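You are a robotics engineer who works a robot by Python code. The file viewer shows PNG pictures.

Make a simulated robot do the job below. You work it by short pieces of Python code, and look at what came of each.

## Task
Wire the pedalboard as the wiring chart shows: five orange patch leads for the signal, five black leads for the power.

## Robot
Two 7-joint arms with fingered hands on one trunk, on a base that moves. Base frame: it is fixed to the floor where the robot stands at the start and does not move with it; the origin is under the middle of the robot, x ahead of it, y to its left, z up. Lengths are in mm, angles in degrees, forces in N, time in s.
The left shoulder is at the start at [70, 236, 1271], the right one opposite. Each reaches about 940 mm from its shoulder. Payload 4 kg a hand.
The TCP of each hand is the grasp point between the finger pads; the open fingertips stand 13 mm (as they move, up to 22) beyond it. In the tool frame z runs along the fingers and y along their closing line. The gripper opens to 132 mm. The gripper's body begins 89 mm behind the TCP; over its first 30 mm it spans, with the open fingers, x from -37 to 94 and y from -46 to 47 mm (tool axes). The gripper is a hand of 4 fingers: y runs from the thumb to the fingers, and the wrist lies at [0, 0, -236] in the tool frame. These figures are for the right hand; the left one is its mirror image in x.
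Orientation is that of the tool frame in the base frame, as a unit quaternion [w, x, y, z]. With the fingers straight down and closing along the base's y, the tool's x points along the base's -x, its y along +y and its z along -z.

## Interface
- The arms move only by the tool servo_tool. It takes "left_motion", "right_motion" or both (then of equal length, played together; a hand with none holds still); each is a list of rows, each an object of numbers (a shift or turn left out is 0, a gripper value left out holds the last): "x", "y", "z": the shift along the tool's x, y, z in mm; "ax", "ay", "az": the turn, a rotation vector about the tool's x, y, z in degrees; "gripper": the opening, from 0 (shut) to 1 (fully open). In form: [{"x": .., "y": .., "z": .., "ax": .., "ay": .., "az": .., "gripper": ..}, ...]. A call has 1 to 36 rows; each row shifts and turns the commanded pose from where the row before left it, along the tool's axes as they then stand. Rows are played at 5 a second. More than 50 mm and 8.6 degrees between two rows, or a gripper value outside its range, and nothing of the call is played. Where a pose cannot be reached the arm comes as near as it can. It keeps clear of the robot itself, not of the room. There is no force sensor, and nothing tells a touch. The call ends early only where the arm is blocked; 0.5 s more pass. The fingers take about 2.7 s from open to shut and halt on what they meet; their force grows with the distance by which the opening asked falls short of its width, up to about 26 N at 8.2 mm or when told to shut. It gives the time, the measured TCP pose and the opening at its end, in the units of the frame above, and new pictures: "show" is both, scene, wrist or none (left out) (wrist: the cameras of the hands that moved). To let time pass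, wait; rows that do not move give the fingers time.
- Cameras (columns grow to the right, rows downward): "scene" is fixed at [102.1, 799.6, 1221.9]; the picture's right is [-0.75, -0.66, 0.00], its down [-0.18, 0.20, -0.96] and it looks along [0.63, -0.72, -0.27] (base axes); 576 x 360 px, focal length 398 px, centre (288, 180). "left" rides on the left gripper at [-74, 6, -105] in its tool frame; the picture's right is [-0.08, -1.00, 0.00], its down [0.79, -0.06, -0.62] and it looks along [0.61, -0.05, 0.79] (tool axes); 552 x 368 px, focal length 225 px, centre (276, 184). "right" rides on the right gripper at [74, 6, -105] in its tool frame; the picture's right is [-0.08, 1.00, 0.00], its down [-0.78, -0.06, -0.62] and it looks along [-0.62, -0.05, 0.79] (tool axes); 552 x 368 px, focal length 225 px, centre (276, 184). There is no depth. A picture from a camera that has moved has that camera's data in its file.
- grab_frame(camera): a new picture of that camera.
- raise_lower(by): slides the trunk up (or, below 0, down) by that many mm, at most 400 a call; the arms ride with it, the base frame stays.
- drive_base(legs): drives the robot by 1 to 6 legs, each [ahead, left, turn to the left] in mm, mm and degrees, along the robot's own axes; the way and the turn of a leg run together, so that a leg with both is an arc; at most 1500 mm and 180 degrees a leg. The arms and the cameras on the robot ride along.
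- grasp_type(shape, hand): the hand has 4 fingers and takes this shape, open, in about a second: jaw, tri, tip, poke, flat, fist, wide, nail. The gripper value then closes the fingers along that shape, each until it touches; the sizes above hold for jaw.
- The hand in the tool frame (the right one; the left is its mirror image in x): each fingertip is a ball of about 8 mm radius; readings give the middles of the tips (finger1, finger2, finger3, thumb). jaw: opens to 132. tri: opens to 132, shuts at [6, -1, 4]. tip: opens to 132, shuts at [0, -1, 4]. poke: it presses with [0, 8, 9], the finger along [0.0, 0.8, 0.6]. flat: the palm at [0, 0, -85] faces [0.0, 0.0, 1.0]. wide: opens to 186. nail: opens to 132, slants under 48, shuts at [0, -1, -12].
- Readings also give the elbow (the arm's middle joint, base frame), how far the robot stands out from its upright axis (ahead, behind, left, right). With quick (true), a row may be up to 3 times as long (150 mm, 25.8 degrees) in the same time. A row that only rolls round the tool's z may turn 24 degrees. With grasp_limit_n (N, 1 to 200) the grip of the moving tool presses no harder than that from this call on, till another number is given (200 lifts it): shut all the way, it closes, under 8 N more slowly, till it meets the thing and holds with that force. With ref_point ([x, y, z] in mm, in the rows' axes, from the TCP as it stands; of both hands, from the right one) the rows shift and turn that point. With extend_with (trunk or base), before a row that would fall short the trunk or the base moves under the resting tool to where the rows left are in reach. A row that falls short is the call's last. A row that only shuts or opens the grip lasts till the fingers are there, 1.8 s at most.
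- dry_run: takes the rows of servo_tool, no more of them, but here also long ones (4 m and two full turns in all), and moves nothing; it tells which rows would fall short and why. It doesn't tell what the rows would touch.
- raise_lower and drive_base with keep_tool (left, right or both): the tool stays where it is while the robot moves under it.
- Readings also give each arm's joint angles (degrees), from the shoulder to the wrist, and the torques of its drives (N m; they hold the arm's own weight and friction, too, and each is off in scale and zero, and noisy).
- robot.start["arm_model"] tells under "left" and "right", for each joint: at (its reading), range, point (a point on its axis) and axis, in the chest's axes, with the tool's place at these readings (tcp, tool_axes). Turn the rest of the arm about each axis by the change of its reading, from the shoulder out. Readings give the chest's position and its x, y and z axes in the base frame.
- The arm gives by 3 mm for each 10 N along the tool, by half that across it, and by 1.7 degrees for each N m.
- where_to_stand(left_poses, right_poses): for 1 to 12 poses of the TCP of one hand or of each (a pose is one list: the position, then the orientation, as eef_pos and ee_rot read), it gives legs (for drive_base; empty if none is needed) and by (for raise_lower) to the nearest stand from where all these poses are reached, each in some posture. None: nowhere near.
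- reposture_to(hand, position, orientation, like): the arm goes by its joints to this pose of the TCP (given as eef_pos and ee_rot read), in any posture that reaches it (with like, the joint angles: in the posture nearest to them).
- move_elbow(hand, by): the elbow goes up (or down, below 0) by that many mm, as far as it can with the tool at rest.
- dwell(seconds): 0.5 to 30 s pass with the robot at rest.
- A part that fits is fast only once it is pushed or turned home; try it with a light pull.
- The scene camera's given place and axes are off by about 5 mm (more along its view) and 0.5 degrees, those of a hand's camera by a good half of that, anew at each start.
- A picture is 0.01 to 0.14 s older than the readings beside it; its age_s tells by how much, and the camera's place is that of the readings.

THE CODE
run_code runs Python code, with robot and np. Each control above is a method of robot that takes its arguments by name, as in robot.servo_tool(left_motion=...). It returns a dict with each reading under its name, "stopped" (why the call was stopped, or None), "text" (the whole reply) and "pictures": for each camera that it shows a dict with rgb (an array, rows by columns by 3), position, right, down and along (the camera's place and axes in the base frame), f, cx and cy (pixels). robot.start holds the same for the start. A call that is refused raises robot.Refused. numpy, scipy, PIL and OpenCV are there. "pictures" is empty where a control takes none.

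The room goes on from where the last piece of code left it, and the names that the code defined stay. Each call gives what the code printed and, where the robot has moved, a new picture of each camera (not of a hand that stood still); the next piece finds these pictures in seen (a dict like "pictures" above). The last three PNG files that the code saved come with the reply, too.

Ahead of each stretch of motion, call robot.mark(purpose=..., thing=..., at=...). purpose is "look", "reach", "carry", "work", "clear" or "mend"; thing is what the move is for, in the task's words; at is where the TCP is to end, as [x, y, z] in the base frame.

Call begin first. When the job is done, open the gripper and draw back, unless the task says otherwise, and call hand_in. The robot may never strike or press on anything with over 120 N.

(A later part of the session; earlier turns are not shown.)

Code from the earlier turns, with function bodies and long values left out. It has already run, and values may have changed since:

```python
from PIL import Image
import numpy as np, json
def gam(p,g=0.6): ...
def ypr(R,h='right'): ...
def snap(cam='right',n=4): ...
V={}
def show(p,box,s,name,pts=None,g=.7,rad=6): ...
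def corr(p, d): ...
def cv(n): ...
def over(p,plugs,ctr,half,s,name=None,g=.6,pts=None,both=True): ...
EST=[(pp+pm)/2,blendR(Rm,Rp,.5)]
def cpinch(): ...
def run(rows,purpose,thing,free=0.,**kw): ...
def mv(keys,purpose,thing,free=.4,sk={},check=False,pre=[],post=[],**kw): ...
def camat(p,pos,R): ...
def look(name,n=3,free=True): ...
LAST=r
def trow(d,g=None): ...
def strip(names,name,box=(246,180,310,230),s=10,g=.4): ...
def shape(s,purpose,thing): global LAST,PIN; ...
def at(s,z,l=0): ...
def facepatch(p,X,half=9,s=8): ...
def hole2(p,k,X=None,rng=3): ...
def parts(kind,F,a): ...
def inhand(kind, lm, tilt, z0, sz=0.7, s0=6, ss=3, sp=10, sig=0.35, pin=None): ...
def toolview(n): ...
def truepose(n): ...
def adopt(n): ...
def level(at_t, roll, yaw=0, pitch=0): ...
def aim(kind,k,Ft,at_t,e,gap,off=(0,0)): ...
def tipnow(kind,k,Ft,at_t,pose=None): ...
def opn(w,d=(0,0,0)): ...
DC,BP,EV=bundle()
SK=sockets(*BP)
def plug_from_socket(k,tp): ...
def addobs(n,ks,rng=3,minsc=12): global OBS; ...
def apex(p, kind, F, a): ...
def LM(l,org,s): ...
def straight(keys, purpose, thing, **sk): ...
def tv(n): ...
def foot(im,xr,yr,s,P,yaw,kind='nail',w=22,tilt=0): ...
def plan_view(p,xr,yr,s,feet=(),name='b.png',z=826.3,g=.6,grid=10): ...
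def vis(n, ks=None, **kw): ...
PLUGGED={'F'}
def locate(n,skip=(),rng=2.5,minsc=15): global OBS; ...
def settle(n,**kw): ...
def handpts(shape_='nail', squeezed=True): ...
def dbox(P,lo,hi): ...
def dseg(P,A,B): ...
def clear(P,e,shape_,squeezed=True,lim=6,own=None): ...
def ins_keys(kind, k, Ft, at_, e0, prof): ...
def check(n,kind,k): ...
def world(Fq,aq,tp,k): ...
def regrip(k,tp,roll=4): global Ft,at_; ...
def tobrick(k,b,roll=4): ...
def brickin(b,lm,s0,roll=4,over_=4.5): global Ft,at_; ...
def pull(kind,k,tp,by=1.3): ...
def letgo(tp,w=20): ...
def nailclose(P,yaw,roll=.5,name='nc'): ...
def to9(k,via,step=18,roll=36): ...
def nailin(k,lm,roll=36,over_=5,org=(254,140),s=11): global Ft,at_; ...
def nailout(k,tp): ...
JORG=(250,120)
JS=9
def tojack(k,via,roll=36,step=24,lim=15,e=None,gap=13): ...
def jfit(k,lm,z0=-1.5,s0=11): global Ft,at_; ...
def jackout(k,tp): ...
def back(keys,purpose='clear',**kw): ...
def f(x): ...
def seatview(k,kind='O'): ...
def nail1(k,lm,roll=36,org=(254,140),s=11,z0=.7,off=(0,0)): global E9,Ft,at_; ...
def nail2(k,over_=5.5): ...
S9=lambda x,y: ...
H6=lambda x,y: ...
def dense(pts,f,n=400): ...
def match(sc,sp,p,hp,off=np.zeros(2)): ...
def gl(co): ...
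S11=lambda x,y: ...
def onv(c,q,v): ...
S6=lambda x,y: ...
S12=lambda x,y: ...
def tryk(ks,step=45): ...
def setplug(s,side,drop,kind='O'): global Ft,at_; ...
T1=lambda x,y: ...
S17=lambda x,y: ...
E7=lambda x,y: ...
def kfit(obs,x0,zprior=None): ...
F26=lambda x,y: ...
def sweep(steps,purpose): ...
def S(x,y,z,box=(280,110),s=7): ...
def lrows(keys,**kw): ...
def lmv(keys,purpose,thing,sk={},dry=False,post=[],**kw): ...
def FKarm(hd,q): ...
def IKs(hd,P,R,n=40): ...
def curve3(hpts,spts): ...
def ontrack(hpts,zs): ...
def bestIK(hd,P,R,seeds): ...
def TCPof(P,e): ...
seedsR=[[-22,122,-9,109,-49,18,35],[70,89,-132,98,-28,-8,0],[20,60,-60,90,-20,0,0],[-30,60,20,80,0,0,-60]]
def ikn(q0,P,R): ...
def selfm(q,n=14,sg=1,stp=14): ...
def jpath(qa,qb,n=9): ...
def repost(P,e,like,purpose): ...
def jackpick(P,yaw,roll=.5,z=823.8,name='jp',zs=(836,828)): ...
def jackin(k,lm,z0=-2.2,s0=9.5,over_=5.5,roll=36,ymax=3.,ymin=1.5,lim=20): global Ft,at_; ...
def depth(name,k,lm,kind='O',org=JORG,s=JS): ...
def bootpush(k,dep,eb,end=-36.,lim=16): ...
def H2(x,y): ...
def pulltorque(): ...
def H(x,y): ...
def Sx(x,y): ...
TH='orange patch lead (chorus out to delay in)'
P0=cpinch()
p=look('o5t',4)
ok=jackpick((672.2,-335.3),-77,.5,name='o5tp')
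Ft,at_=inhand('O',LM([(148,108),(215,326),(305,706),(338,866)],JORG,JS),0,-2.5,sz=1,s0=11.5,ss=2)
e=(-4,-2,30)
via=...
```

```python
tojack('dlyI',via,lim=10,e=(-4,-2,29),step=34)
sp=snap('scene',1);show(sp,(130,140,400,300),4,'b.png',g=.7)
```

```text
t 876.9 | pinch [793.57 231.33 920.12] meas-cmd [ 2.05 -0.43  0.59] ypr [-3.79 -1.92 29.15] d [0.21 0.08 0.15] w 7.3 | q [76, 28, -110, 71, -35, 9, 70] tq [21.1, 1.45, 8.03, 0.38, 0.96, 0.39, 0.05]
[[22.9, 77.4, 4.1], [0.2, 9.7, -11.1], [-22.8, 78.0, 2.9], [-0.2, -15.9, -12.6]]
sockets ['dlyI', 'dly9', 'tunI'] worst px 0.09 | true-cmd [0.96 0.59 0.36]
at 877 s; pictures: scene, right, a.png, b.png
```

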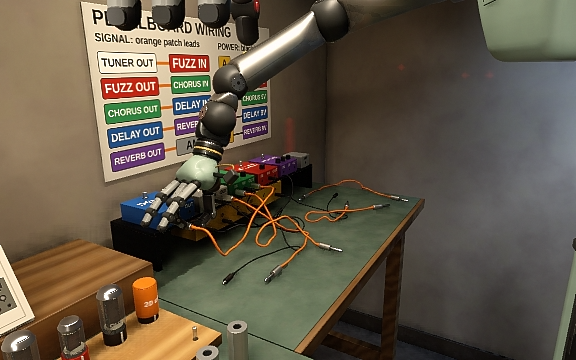

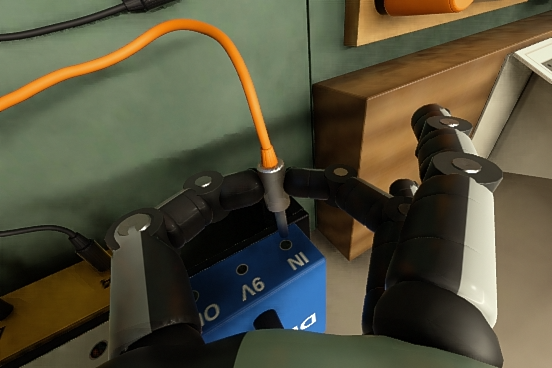

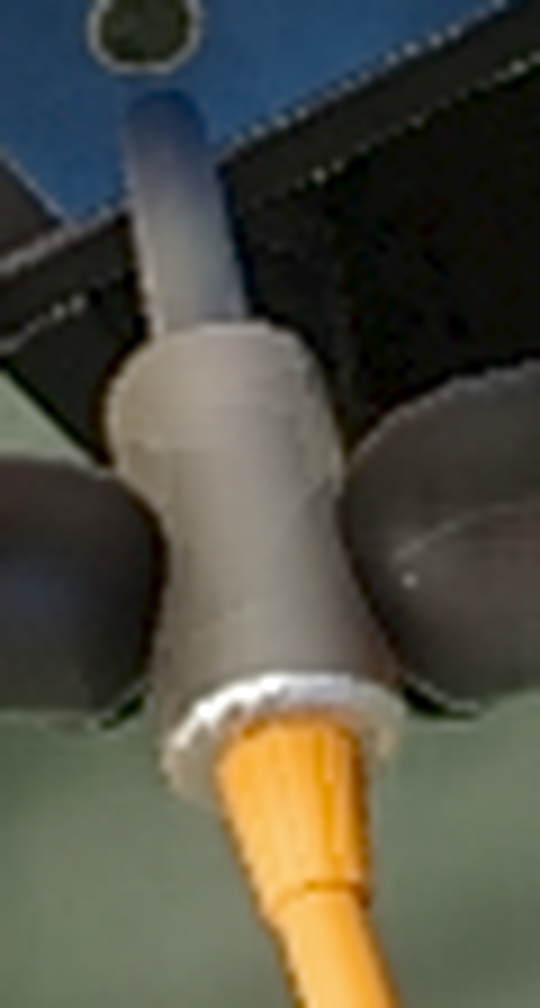

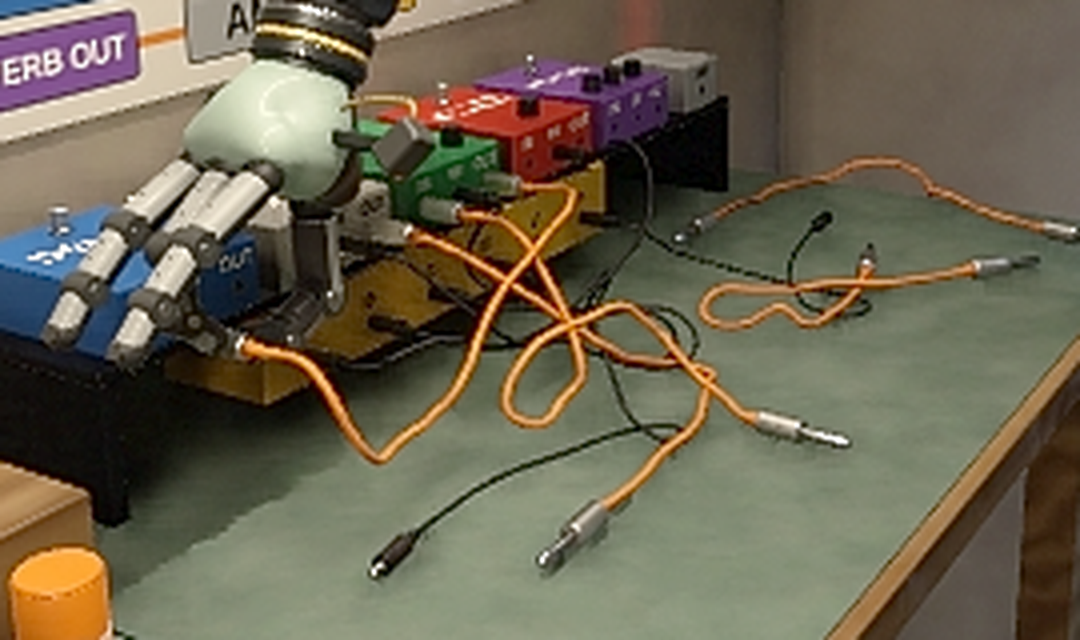

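```python
lm=[(163,88),(222,322),(292,716),(320,880)]
tp=jackin('dlyI',lm,z0=-2.4,s0=12.3,roll=29,ymin=-3.5,over_=5.)
```

```text
s,side,drop,pitch,yaw [12.38 -0.32 -2.74  0.23  4.28] sd [0.57 0.14 0.7  0.54 0.24] res [ 0.2 -0.1 -0.3  0.3 -0.1  0.   0.2 -0.1]
(np.float64(-4.899721253648929), np.float64(-2.6099611043303628), 29)
clear: {'thumb/dly': 3.9}
t 878.9 | pinch [816.47 231.61 918.55] meas-cmd [-3.98 -2.48 -0.59] ypr [-4.44 -2.58 28.79] d [ 0.04 -0.07 -0.21] w 7.2 | q [76, 25, -110, 62, -36, 14, 68] tq [23.86, 3.69, 7.71, -2.42, 1.63, -1.16, 0.05]
sockets ['dly9', 'tunI'] worst px 0.08 | true-cmd [-3.93 -0.25 -1.57]
mid [12.11  0.09 -1.57]
t 880.4 | pinch [831.6  233.75 917.74] meas-cmd [-7.67 -0.31 -1.39] ypr [-3.55 -2.34 28.93] d [-0.05 -0.24 -0.07] w 6.8 | q [76, 22, -110, 57, -36, 17, 66] tq [26.7, 5.1, 7.85, -4.98, 2.68, -2.48, 0.08]
sockets ['dly9', 'tunI'] worst px 0.04 | true-cmd [-7.38  0.47 -1.64]
tip-socket [27.47  1.33 -1.49]
at 880 s; pictures: scene, right, a.png
```

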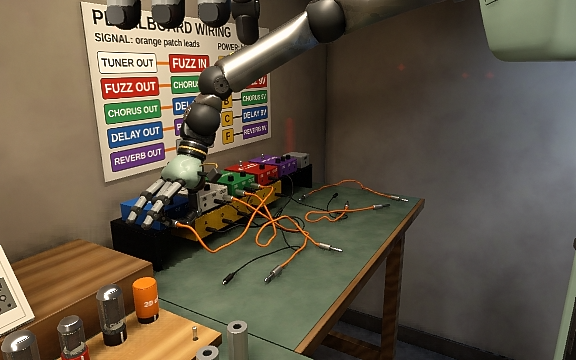

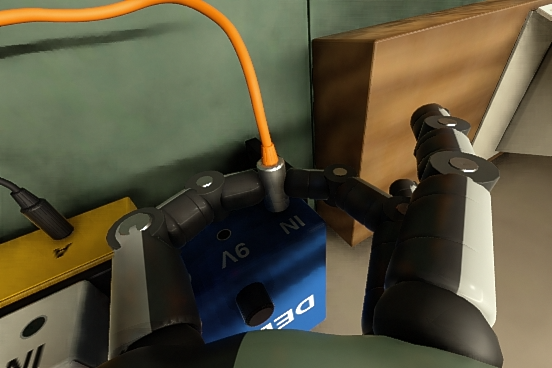

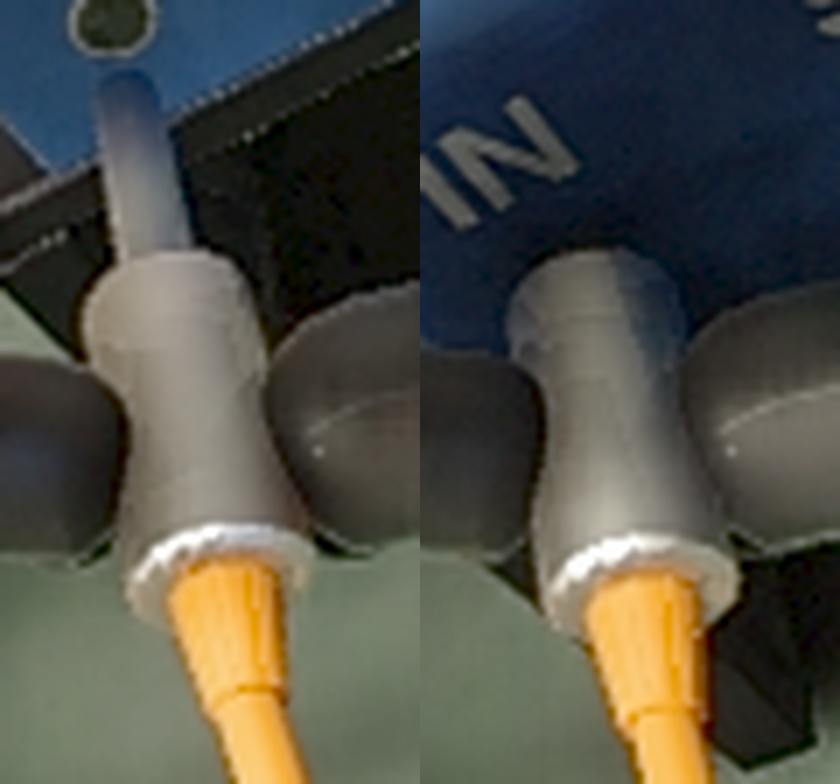

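```python
k='dlyI'
gap=depth('dlyI_in',k,[None,(597-420,249),(645-420,570),(663-420,706)],s=7)
print(LAST['right_fingertips'])
cam=corr(camat(V[k+'_in'],*tp),DC);over(cam,[('O',SK[k],np.array([1.,0,0]))],np.array([279,186]),(26,44),8,'c.png',g=.4)
```

```text
gap [4.4] res [-0.6  1.  -0.3  0.1  0.1 -0.6]
[[22.9, 77.4, 4.1], [0.2, 9.7, -11.1], [-22.8, 78.0, 2.9], [0.2, -15.1, -12.8]]
box (253, 142, 305, 230) s 8
at 880 s; pictures: c.png
```

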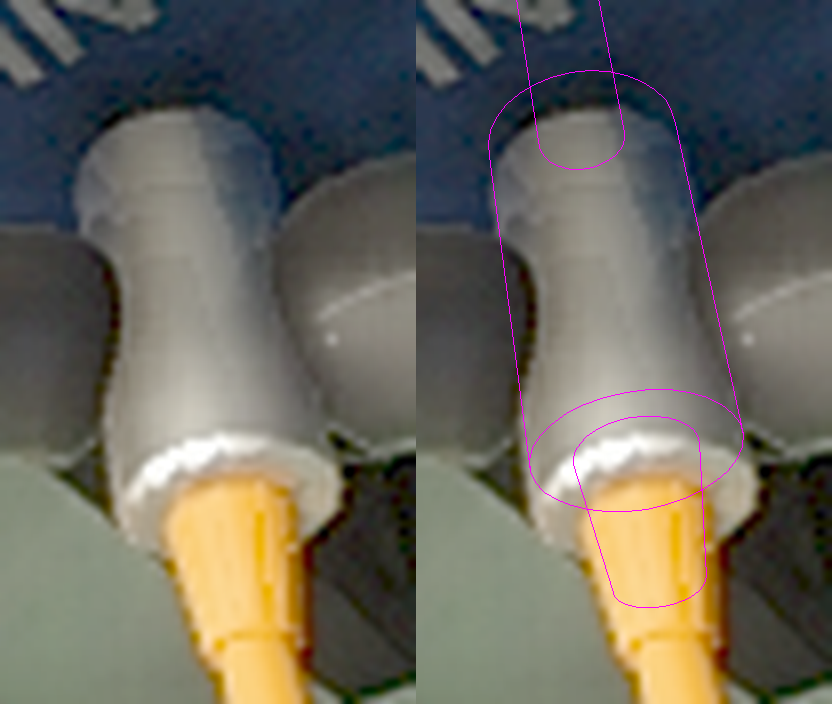

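```python
def toboot(k,dep,eb,tp):
    d=tp[0]-EST[0]
    r=run([trow(d*.9,22),dict(x=0.),dict(x=0.)],'work',TH,grasp_limit_n=12)
    setplug(-8.5,-.8,-2.8);Pb=aim('O',k,Ft,at_,eb,-dep);P0=cpinch();e0=ypr(EST[1])
    r=straight([((P0+Pb)/2,tuple((e0+np.array(eb))/2)),(Pb,eb)],'work',TH)
    p=look(k+'_b',3);settle(k+'_b',skip=(k,));print('off',cpinch()-Pb)
    show(p,(250,120,310,232),JS,'b.png',g=.5)
    return np.linalg.norm(cpinch()-Pb)<3.5
dep=29.8-gap;eb=(0,0,29)
if toboot(k,dep,eb,tp):tp=bootpush(k,dep,eb,end=-38.5)
```

```text
t 881.4 | pinch [831.56 234.28 915.45] meas-cmd [-1.03 -0.23 -2.21] ypr [-3.61 -2.13 28.81] d [-0.11 -0.03 -0.19] w 17.5 | q [76, 23, -110, 58, -36, 16, 66] tq [21.96, 1.17, 7.62, -0.08, 1.0, 0.27, 0.1]
t 882.3 | pinch [808.62 232.84 916.36] meas-cmd [-0.29 -1.7  -2.96] ypr [-0.31  0.13 28.7 ] d [-0.31  0.13 -0.3 ] w 22.8 | q [76, 26, -110, 66, -35, 11, 66] tq [21.38, 0.55, 7.9, -0.3, 0.87, 0.31, 0.03]
sockets ['dly9', 'tunI'] worst px 0.16 | true-cmd [-1.01 -0.65 -1.87]
off [-1.55 -1.06 -2.35]
t 882.8 | pinch [807.81 233.81 919.56] meas-cmd [-1.12 -0.72  0.24] ypr [-0.34  0.   28.71] d [-0.34  0.   -0.29] w 22.8 | q [76, 26, -110, 66, -36, 11, 66] tq [22.08, 1.05, 8.03, -0.08, 0.96, 0.4, -0.02]
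t 884.5 | pinch [807.79 234.23 919.46] meas-cmd [-1.15 -0.31  0.14] ypr [-0.34  0.   28.71] d [-0.34  0.   -0.29] w 0.6 | q [76, 26, -110, 66, -36, 11, 66] tq [22.0, 1.55, 8.31, -0.1, 1.16, 0.25, 0.07]
t 886.0 | pinch [815.15 235.17 919.18] meas-cmd [-6.91  0.61 -0.16] ypr [-0.03 -0.17 28.51] d [-0.03 -0.17 -0.49] w 0.1 | q [76, 24, -110, 62, -36, 13, 64] tq [28.38, 5.49, 10.38, -6.0, 4.07, -3.03, 0.04]
sockets ['dly9', 'tunI'] worst px 0.04 | true-cmd [-7.97  0.82 -0.83]
tip-socket [30.58  1.   -1.06]
[[22.9, 78.5, 4.2], [0.8, 5.9, -11.6], [-22.7, 78.6, 2.8], [-0.3, -11.8, -12.6]]
at 886 s; pictures: scene, right, b.png, a.png
```

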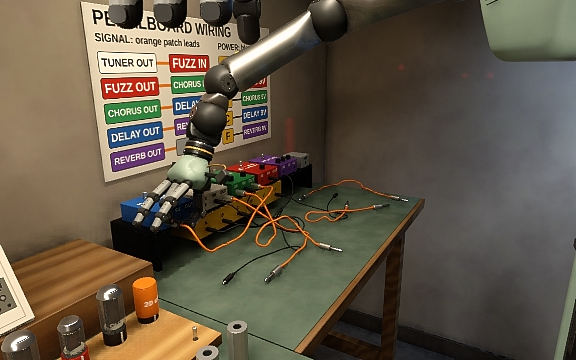

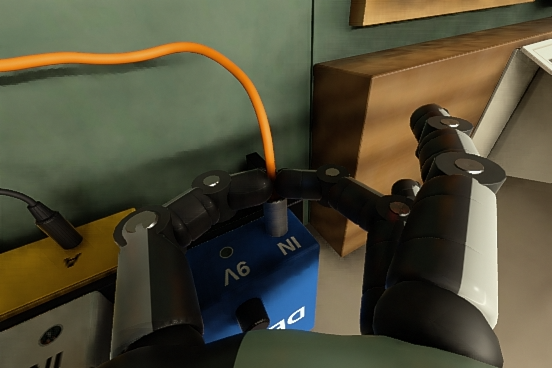

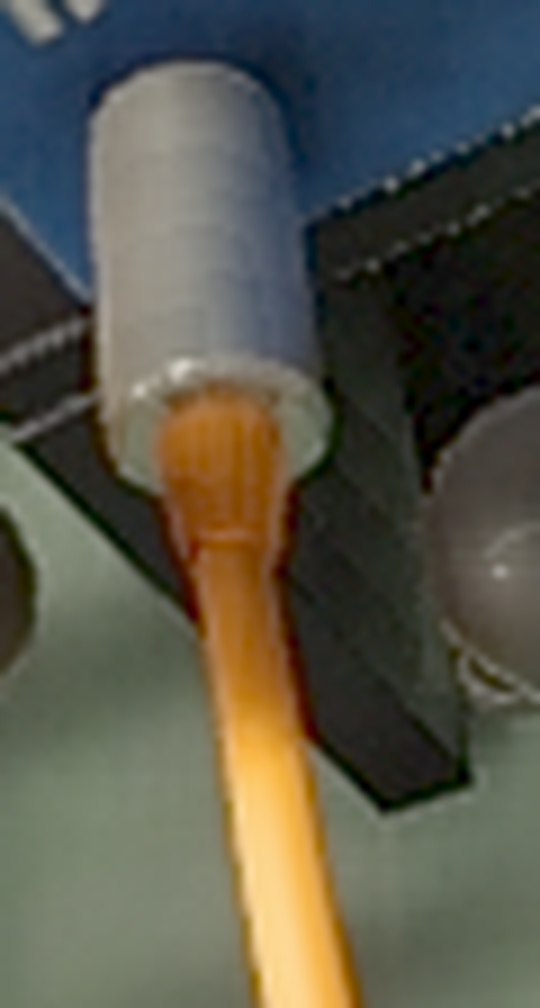

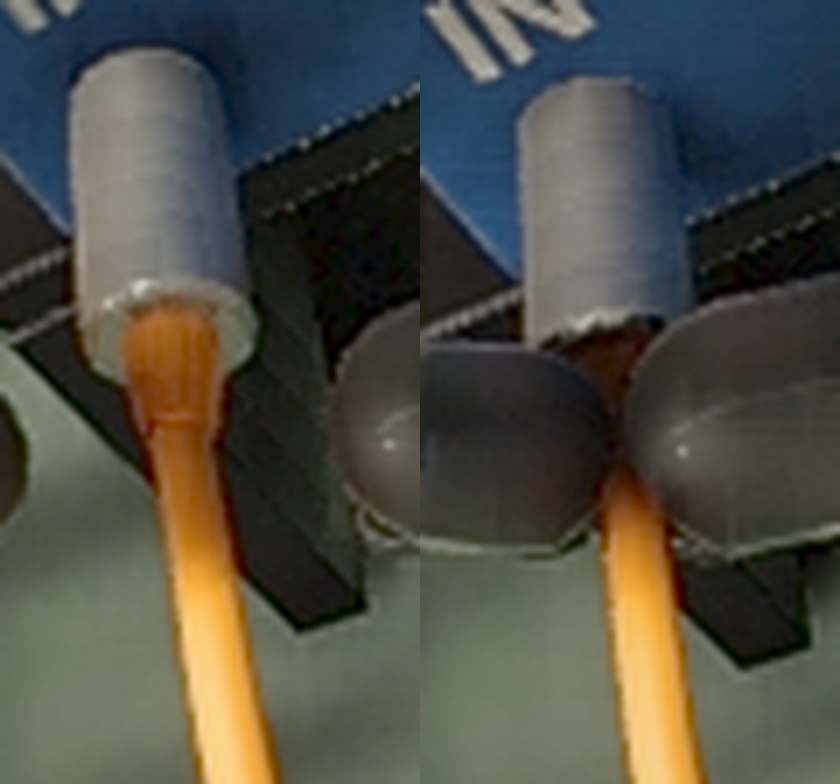

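```python
print(depth(k+'_in',k,[None,(597-420,75),None,None],s=7))
def bootout(k,tp):
    tp=pull('O',k,tp,by=1.2);d=tp[0]-EST[0]
    r=run([trow(d*.9,22),dict(x=0.),dict(x=0.)],'clear',TH,grasp_limit_n=200)
    seatview(k);show(cv(k+'_free'),(250,120,310,232),JS,'a.png',g=.5)
bootout(k,tp)
```

```text
gap [0.] res [-0.  0.]
0.016603941510252594
t 886.7 | pinch [812.92 233.94 919.26] meas-cmd [ 0.09 -1.17  0.52] ypr [-0.17  0.17 28.73] d [-0.17  0.17 -0.27] w 0.8 | q [76, 25, -109, 64, -36, 12, 65] tq [23.95, 1.87, 8.92, -1.53, 2.2, -0.91, 0.09]
sockets ['dly9', 'tunI'] worst px 0.1 | true-cmd [ 0.21  0.37 -0.3 ]
tip-socket [29.52  0.79 -0.79]
t 888.1 | pinch [813.52 235.95 919.65] meas-cmd [0.5  0.52 1.19] ypr [-0.04  0.21 28.84] d [-0.04  0.21 -0.16] w 22.8 | q [76, 25, -109, 64, -36, 12, 65] tq [21.78, 1.08, 7.85, -0.18, 0.93, 0.29, 0.07]
sockets ['dly9', 'tunI'] worst px 0.1 | true-cmd [ 1.46  1.35 -0.09]
box (253, 142, 305, 230) s 8
at 888 s; pictures: scene, right, c.png, a.png
```

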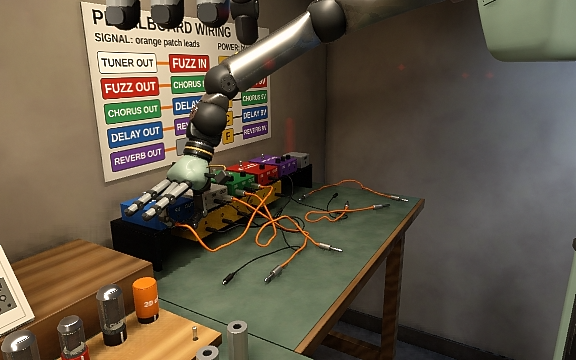

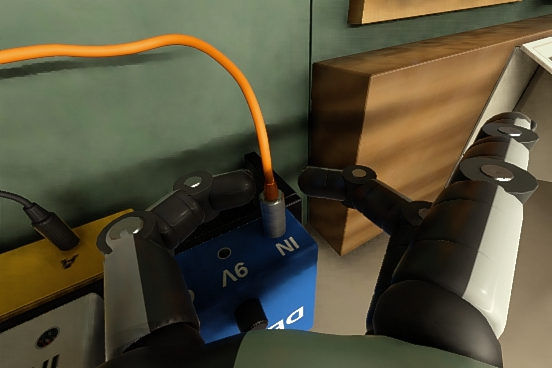

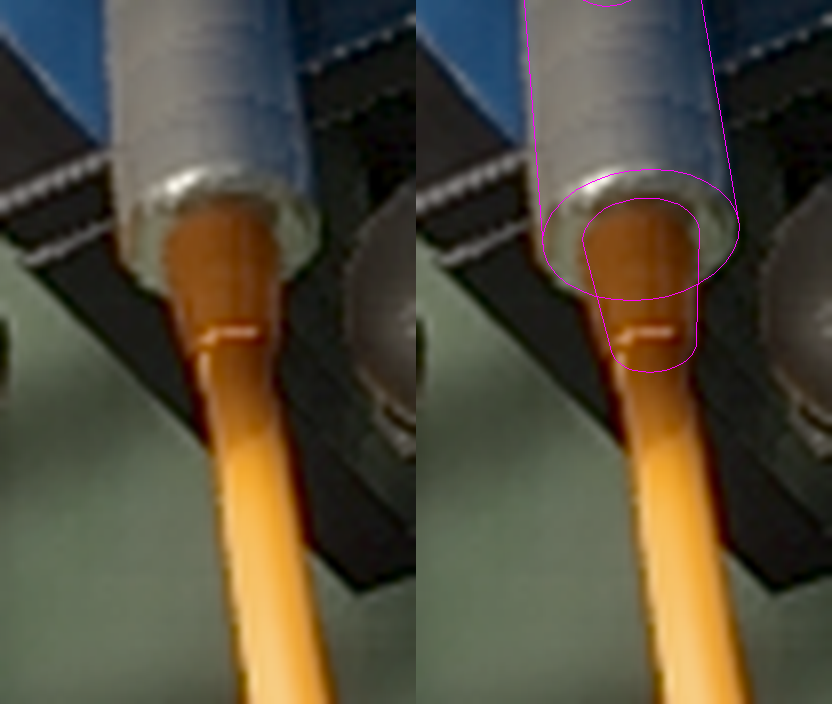

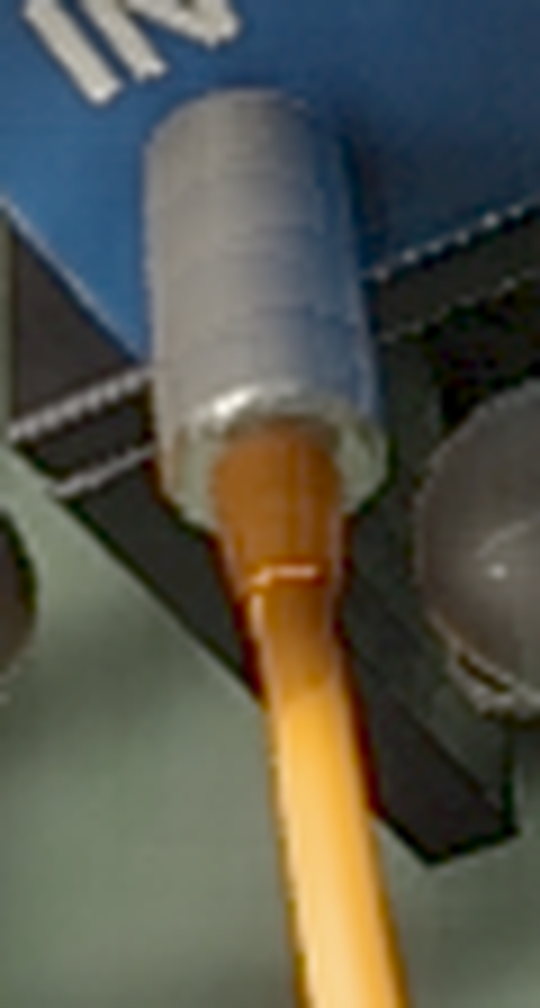

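```python
PLUGGED.add('dlyI');TH='black lead (C to delay 9V)'
P0=cpinch();up=-EST[1][:,2]
r=mv([(P0+25*up+[-4,0,0],(0,0,29)),((770,215,985),(20,0,18)),((690,205,965),(85,0,0)),((685,205,925),(95,0,0))],'reach',TH,check=True,step=36,blend=15,g=20/132)
p=look('k0h',4);h=tv('k0h')
plan_view(h,(570,830),(90,330),4,[],name='b.png',z=826.3,grid=20)
sp=snap('scene',4);show(sp,(160,190,320,300),7,'a.png',g=.7)
```

```text
t 892.2 | pinch [685.9 205.1 926.7] meas-cmd [0.89 0.07 1.7 ] ypr [95.01 -0.23  0.11] d [ 0.01 -0.23  0.11] w 20.2 | q [91, 11, -127, 84, -53, 4, 1] tq [20.78, 0.19, 6.64, -1.04, 0.0, 0.04, 0.05]
at 892 s; pictures: scene, right, b.png, a.png
```

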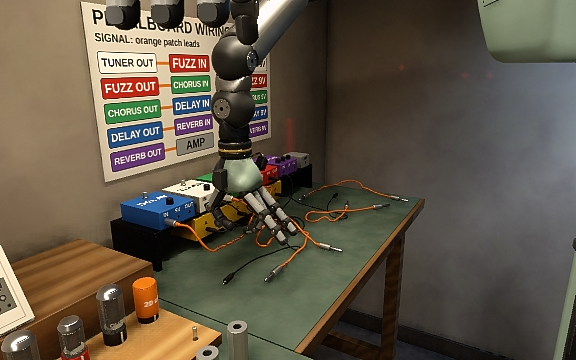

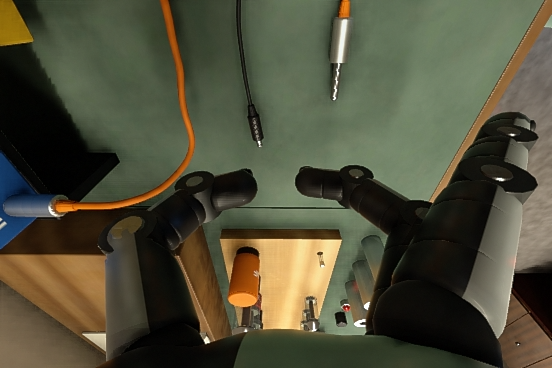

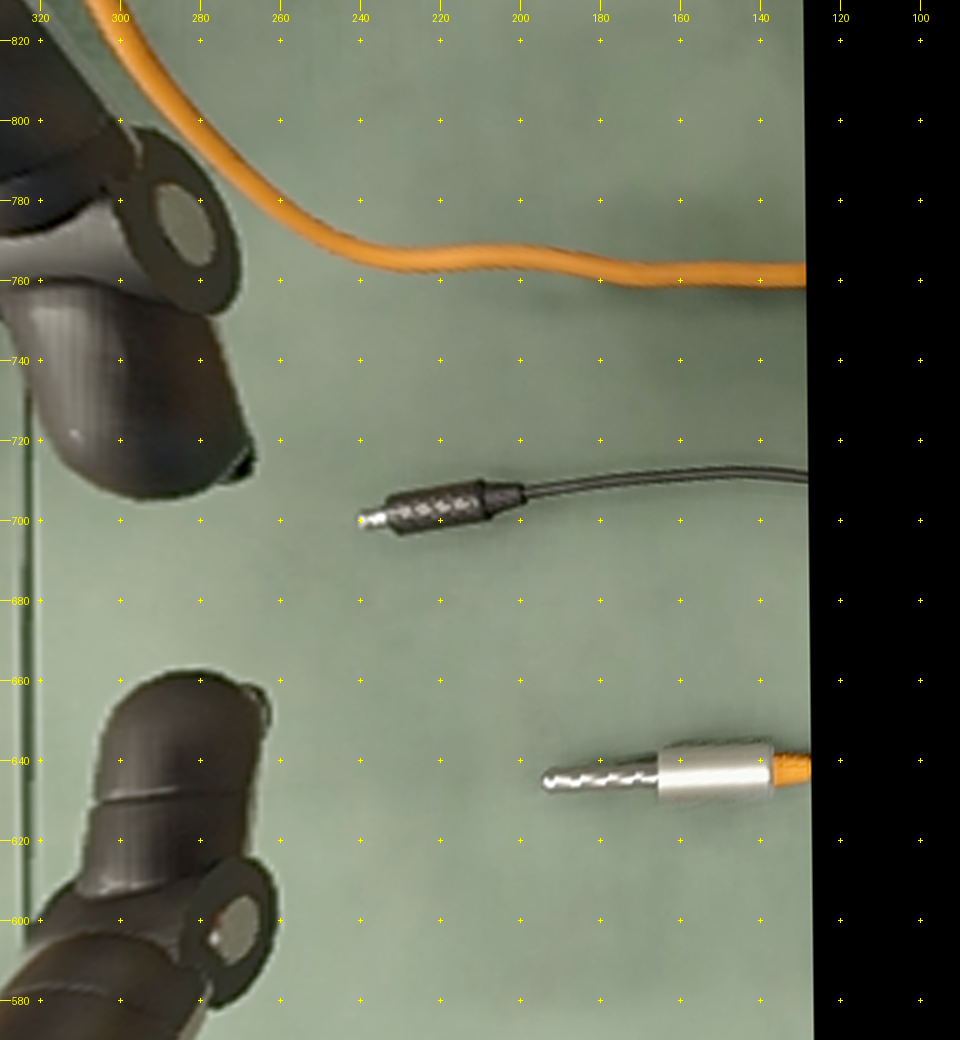

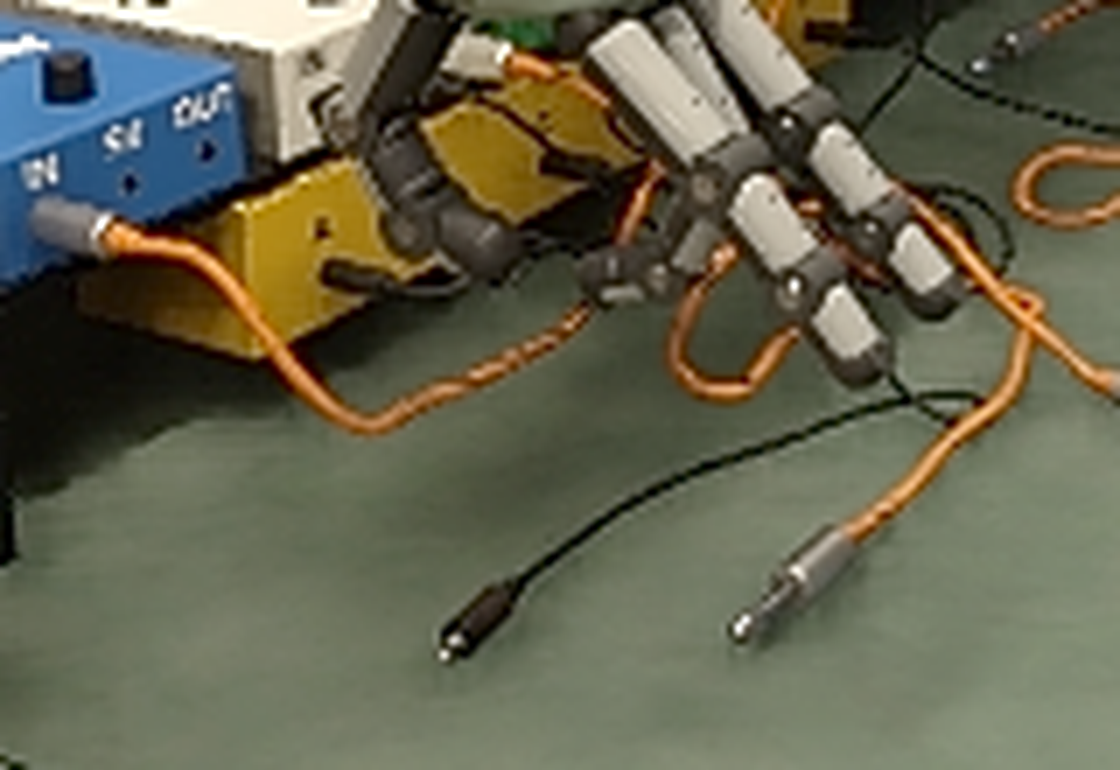

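```python
r=mv([((676,211,875),(98,0,.5)),((684,212.5,850),(99,0,.5)),((703.8,215.3,843),(99,0,.5))],'reach',TH,check=True,step=18,blend=10)
p=look('k0i',4)
plan_view(tv('k0i'),(660,750),(170,260),10,[((703.8,215.3),99,'nail',20)],name='b.png',z=826.3,grid=10,g=.5)
Image.fromarray(gam(p,.6)['rgb']).resize((1104,736),Image.LANCZOS).save('a.png')
```

```text
t 894.3 | pinch [704.08 213.94 842.89] meas-cmd [ 0.26 -1.35 -0.11] ypr [98.95  0.11  0.64] d [-0.05  0.11  0.14] w 19.9 | q [79, 5, -128, 65, -50, 6, -13] tq [21.11, 0.34, 5.99, -0.62, -0.03, -0.01, 0.11]
at 894 s; pictures: scene, right, b.png, a.png
```

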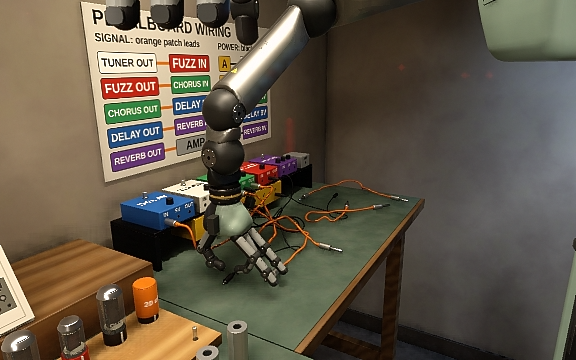

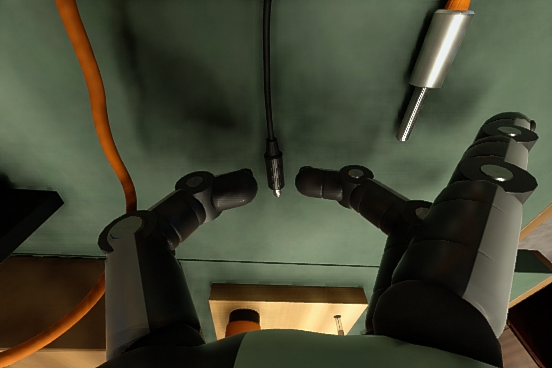

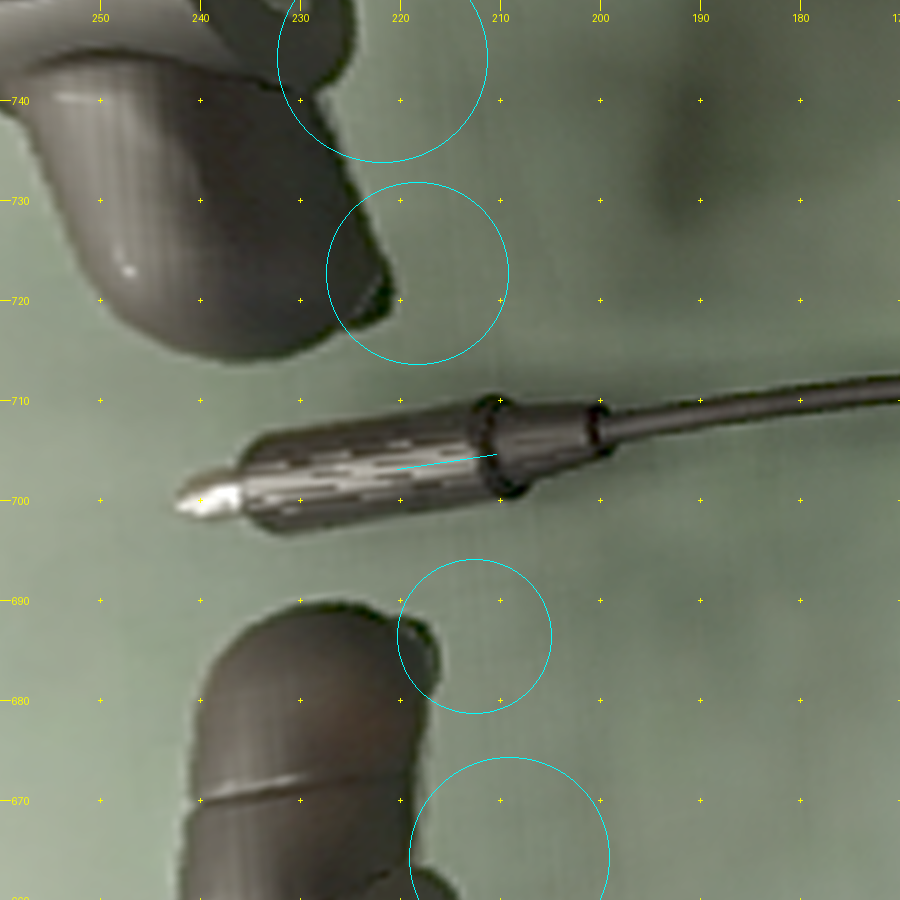

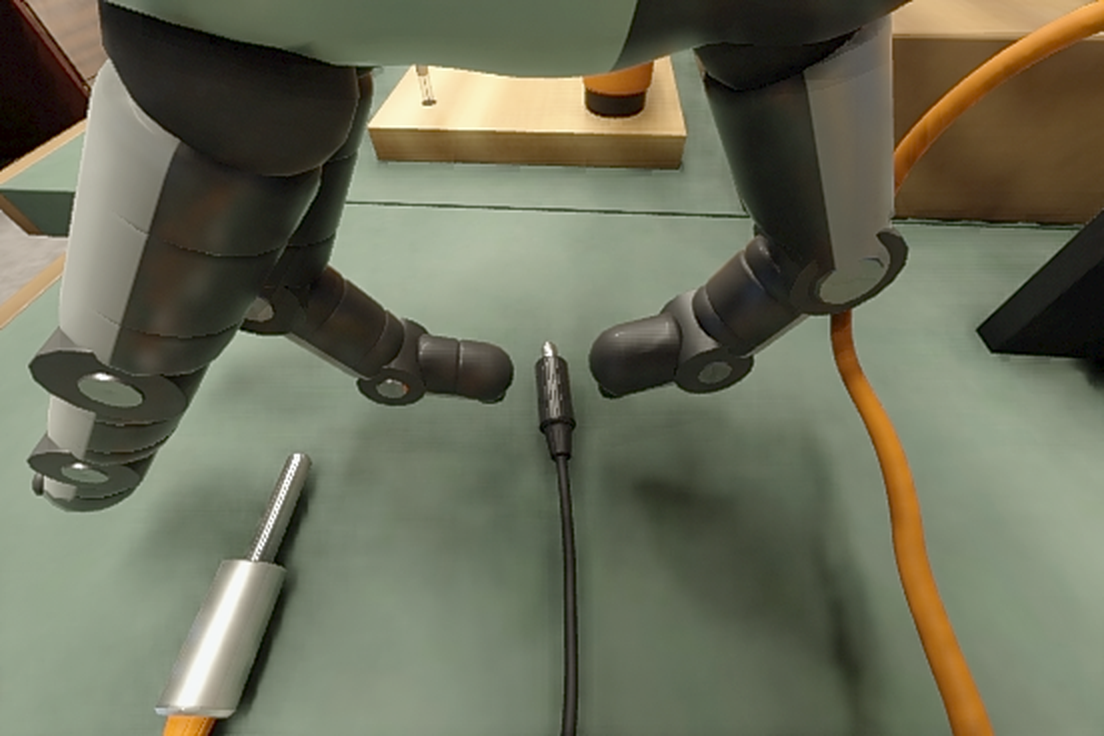

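```python
r=straight([((704.1,216.4,832),(99.5,0,.5))],'reach',TH,grasp_limit_n=5)
ok=nailclose((704.1,216.4),99.5,.5);print(ok)
p=look('k0p',3);show(p,(254,140,304,225),11,'a.png',g=.4)
```

```text
t 895.0 | pinch [704.79 215.72 832.79] meas-cmd [ 0.72 -0.65  0.79] ypr [99.62  0.22  0.29] d [ 0.12  0.22 -0.21] w 19.9 | q [78, 4, -129, 63, -49, 6, -14] tq [21.12, -0.3, 6.21, -0.7, 0.02, 0.08, 0.04]
t 895.6 | pinch [707.34 216.75 824.99] meas-cmd [3.26 0.39 0.19] ypr [99.52  0.22  0.29] d [ 0.02  0.22 -0.21] w 19.9 | q [77, 4, -129, 61, -48, 6, -14] tq [20.25, -0.62, 5.18, -1.21, -0.16, 0.2, 0.04]
t 897.1 | pinch [704.17 215.46 826.49] meas-cmd [ 0.05 -0.93  1.69] ypr [99.62  0.12  0.64] d [0.12 0.12 0.14] w 5.5 | q [77, 4, -129, 61, -48, 6, -14] tq [20.89, -0.45, 5.08, -2.09, 0.0, -0.54, 0.01]
t 898.4 | pinch [704.63 216.87 854.39] meas-cmd [ 0.53  0.51 -0.41] ypr [99.36  0.25  0.45] d [-0.14  0.25 -0.05] w 5.5 | q [80, 6, -127, 67, -51, 5, -13] tq [21.81, -0.67, 6.34, -1.2, -0.2, 0.09, 0.07]
[[22.8, 92.1, -3.7], [-0.1, 9.0, -11.0], [-22.9, 91.9, -3.2], [0.1, -14.3, -13.2]]
True
at 898 s; pictures: scene, right, a.png
```

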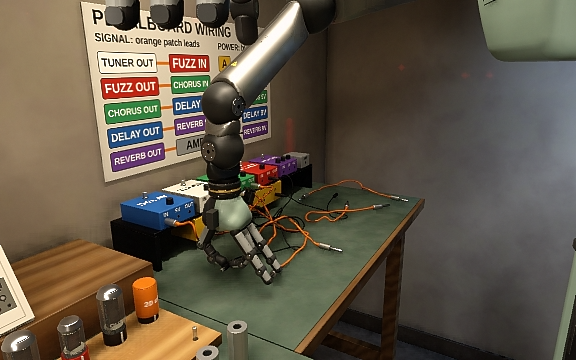

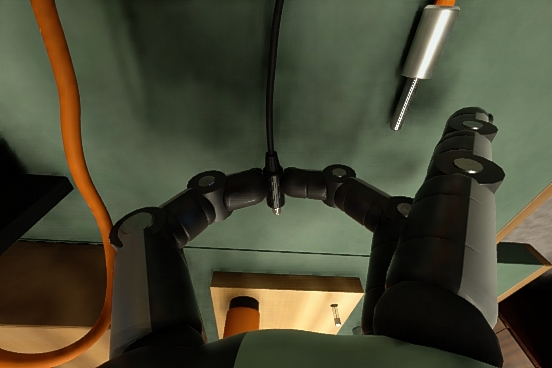

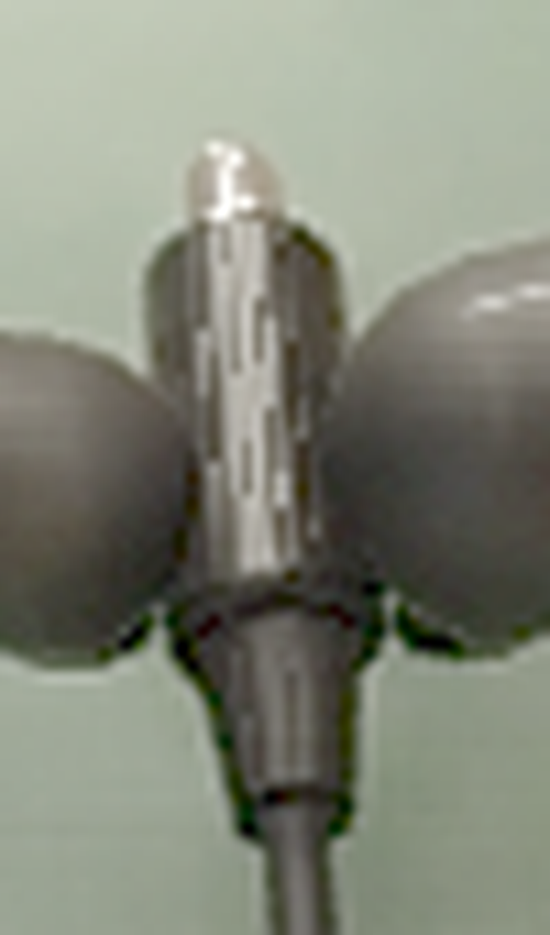

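```python
to9('dly9',[((690,200,900),(85,0,2)),((712,190,945),(35,-2,22)),((760,195,935),(0,-3,36))],step=26)
sp=snap('scene',1);show(sp,(130,140,400,300),4,'b.png',g=.7)
```

```text
t 904.0 | pinch [807.35 198.99 922.6 ] meas-cmd [-0.64 -0.39  1.25] ypr [ 0.4  -2.81 36.11] d [0.4  0.19 0.11] w 2.7 | q [66, 34, -92, 66, -42, 14, 50] tq [20.83, 1.83, 8.22, 1.41, 1.0, 0.54, 0.12]
[[23.1, 89.0, -0.8], [-0.1, 9.0, -11.0], [-22.4, 78.0, 4.5], [0.2, -13.6, -12.9]]
sockets ['dly9', 'dlyO'] worst px 0.1 | true-cmd [-0.4  -0.37 -0.28]
at 904 s; pictures: scene, right, a.png, b.png
```

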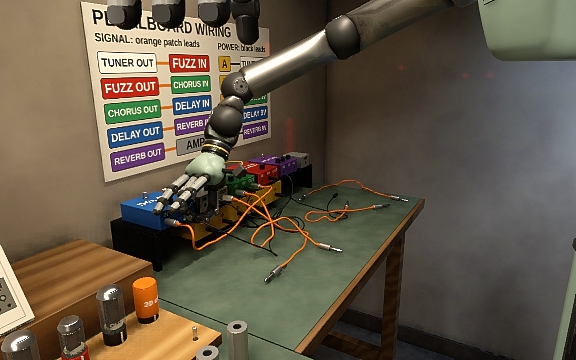

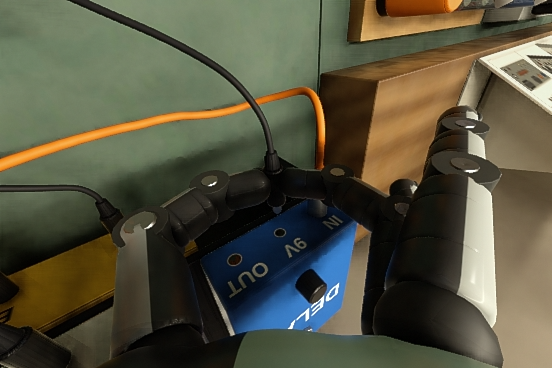

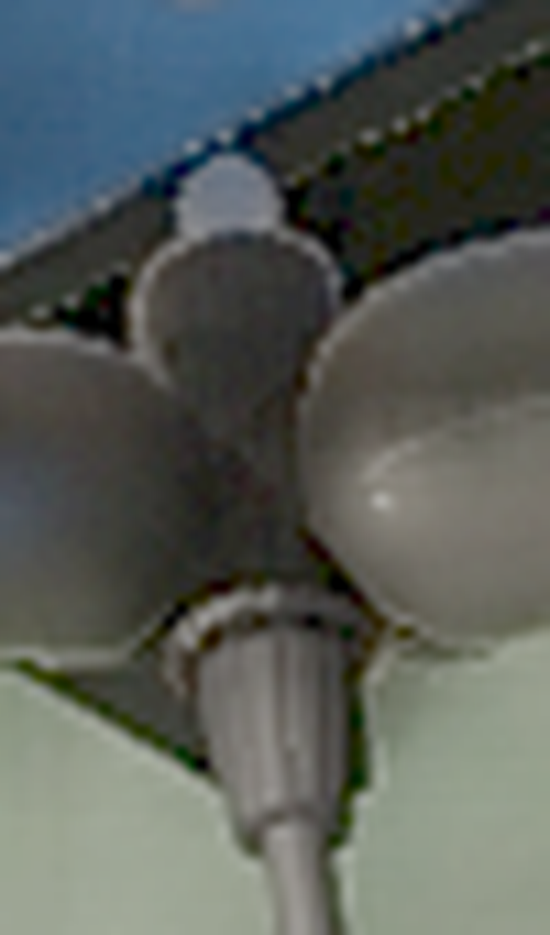

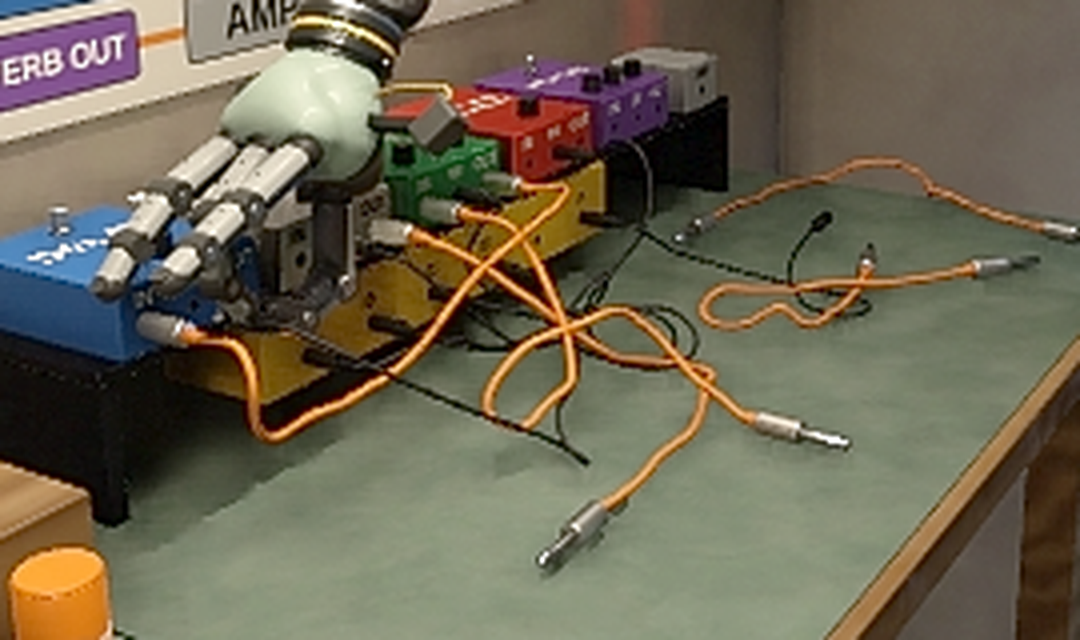

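```python
tp=nail1('dly9',[(228,153),(236,230),(275,625),(293,812)],z0=1.2)
```

```text
s,side,drop,pitch,yaw [ 7.61 -0.    1.12  2.73  0.21] sd [0.48 0.11 0.67 0.73 0.35] res [-0.   0.1  0.  -0.1  0.   0.3 -0.  -0.2]
(np.float64(-0.2587118192521983), np.float64(-2.881761094099043), 36)
t 905.3 | pinch [825.14 198.08 921.32] meas-cmd [-1.52 -0.66 -0.95] ypr [-0.19 -2.78 35.95] d [ 0.07  0.11 -0.05] w 2.9 | q [66, 32, -92, 60, -42, 16, 49] tq [21.61, 2.94, 7.81, 0.43, 1.22, -0.04, 0.01]
sockets ['dlyO'] worst px 0.03 | true-cmd [-0.7  -0.29 -0.5 ]
tip-socket [ 2.1  -0.29 -0.49]
at 905 s; pictures: scene, right, a.png
```

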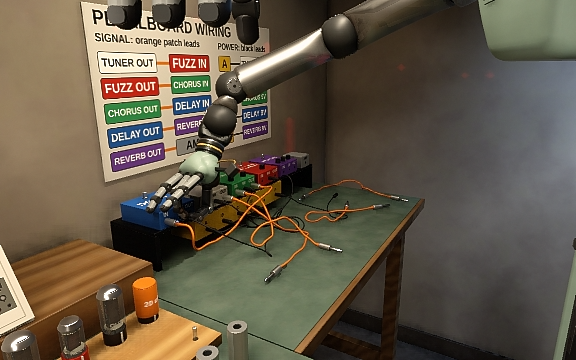

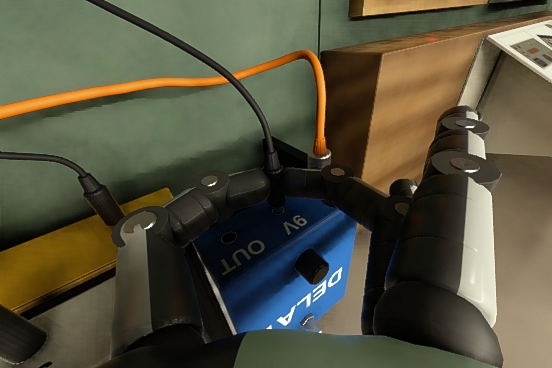

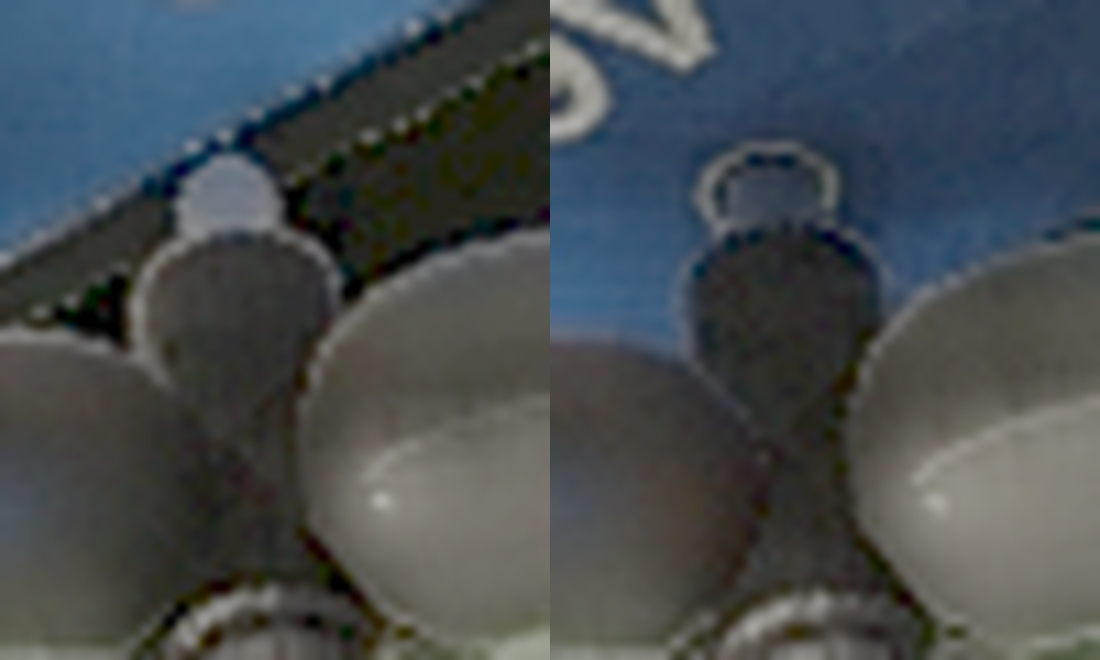

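```python
EST[0]=EST[0]+np.array([0,-.3,-.3])
tp=nail2('dly9',over_=6.5)
```

```text
t 906.5 | pinch [833.54 198.2  921.94] meas-cmd [-5.85 -0.56 -0.35] ypr [-0.28 -3.07 35.75] d [-0.02 -0.19 -0.25] w 2.9 | q [67, 30, -92, 56, -43, 18, 48] tq [26.38, 4.22, 10.32, -2.44, 3.78, -1.19, 0.01]
sockets ['tunI'] worst px 0.03 | true-cmd [-5.42  1.01 -0.1 ]
tip-socket [10.11  1.04 -0.17]
at 907 s; pictures: scene, right, a.png
```

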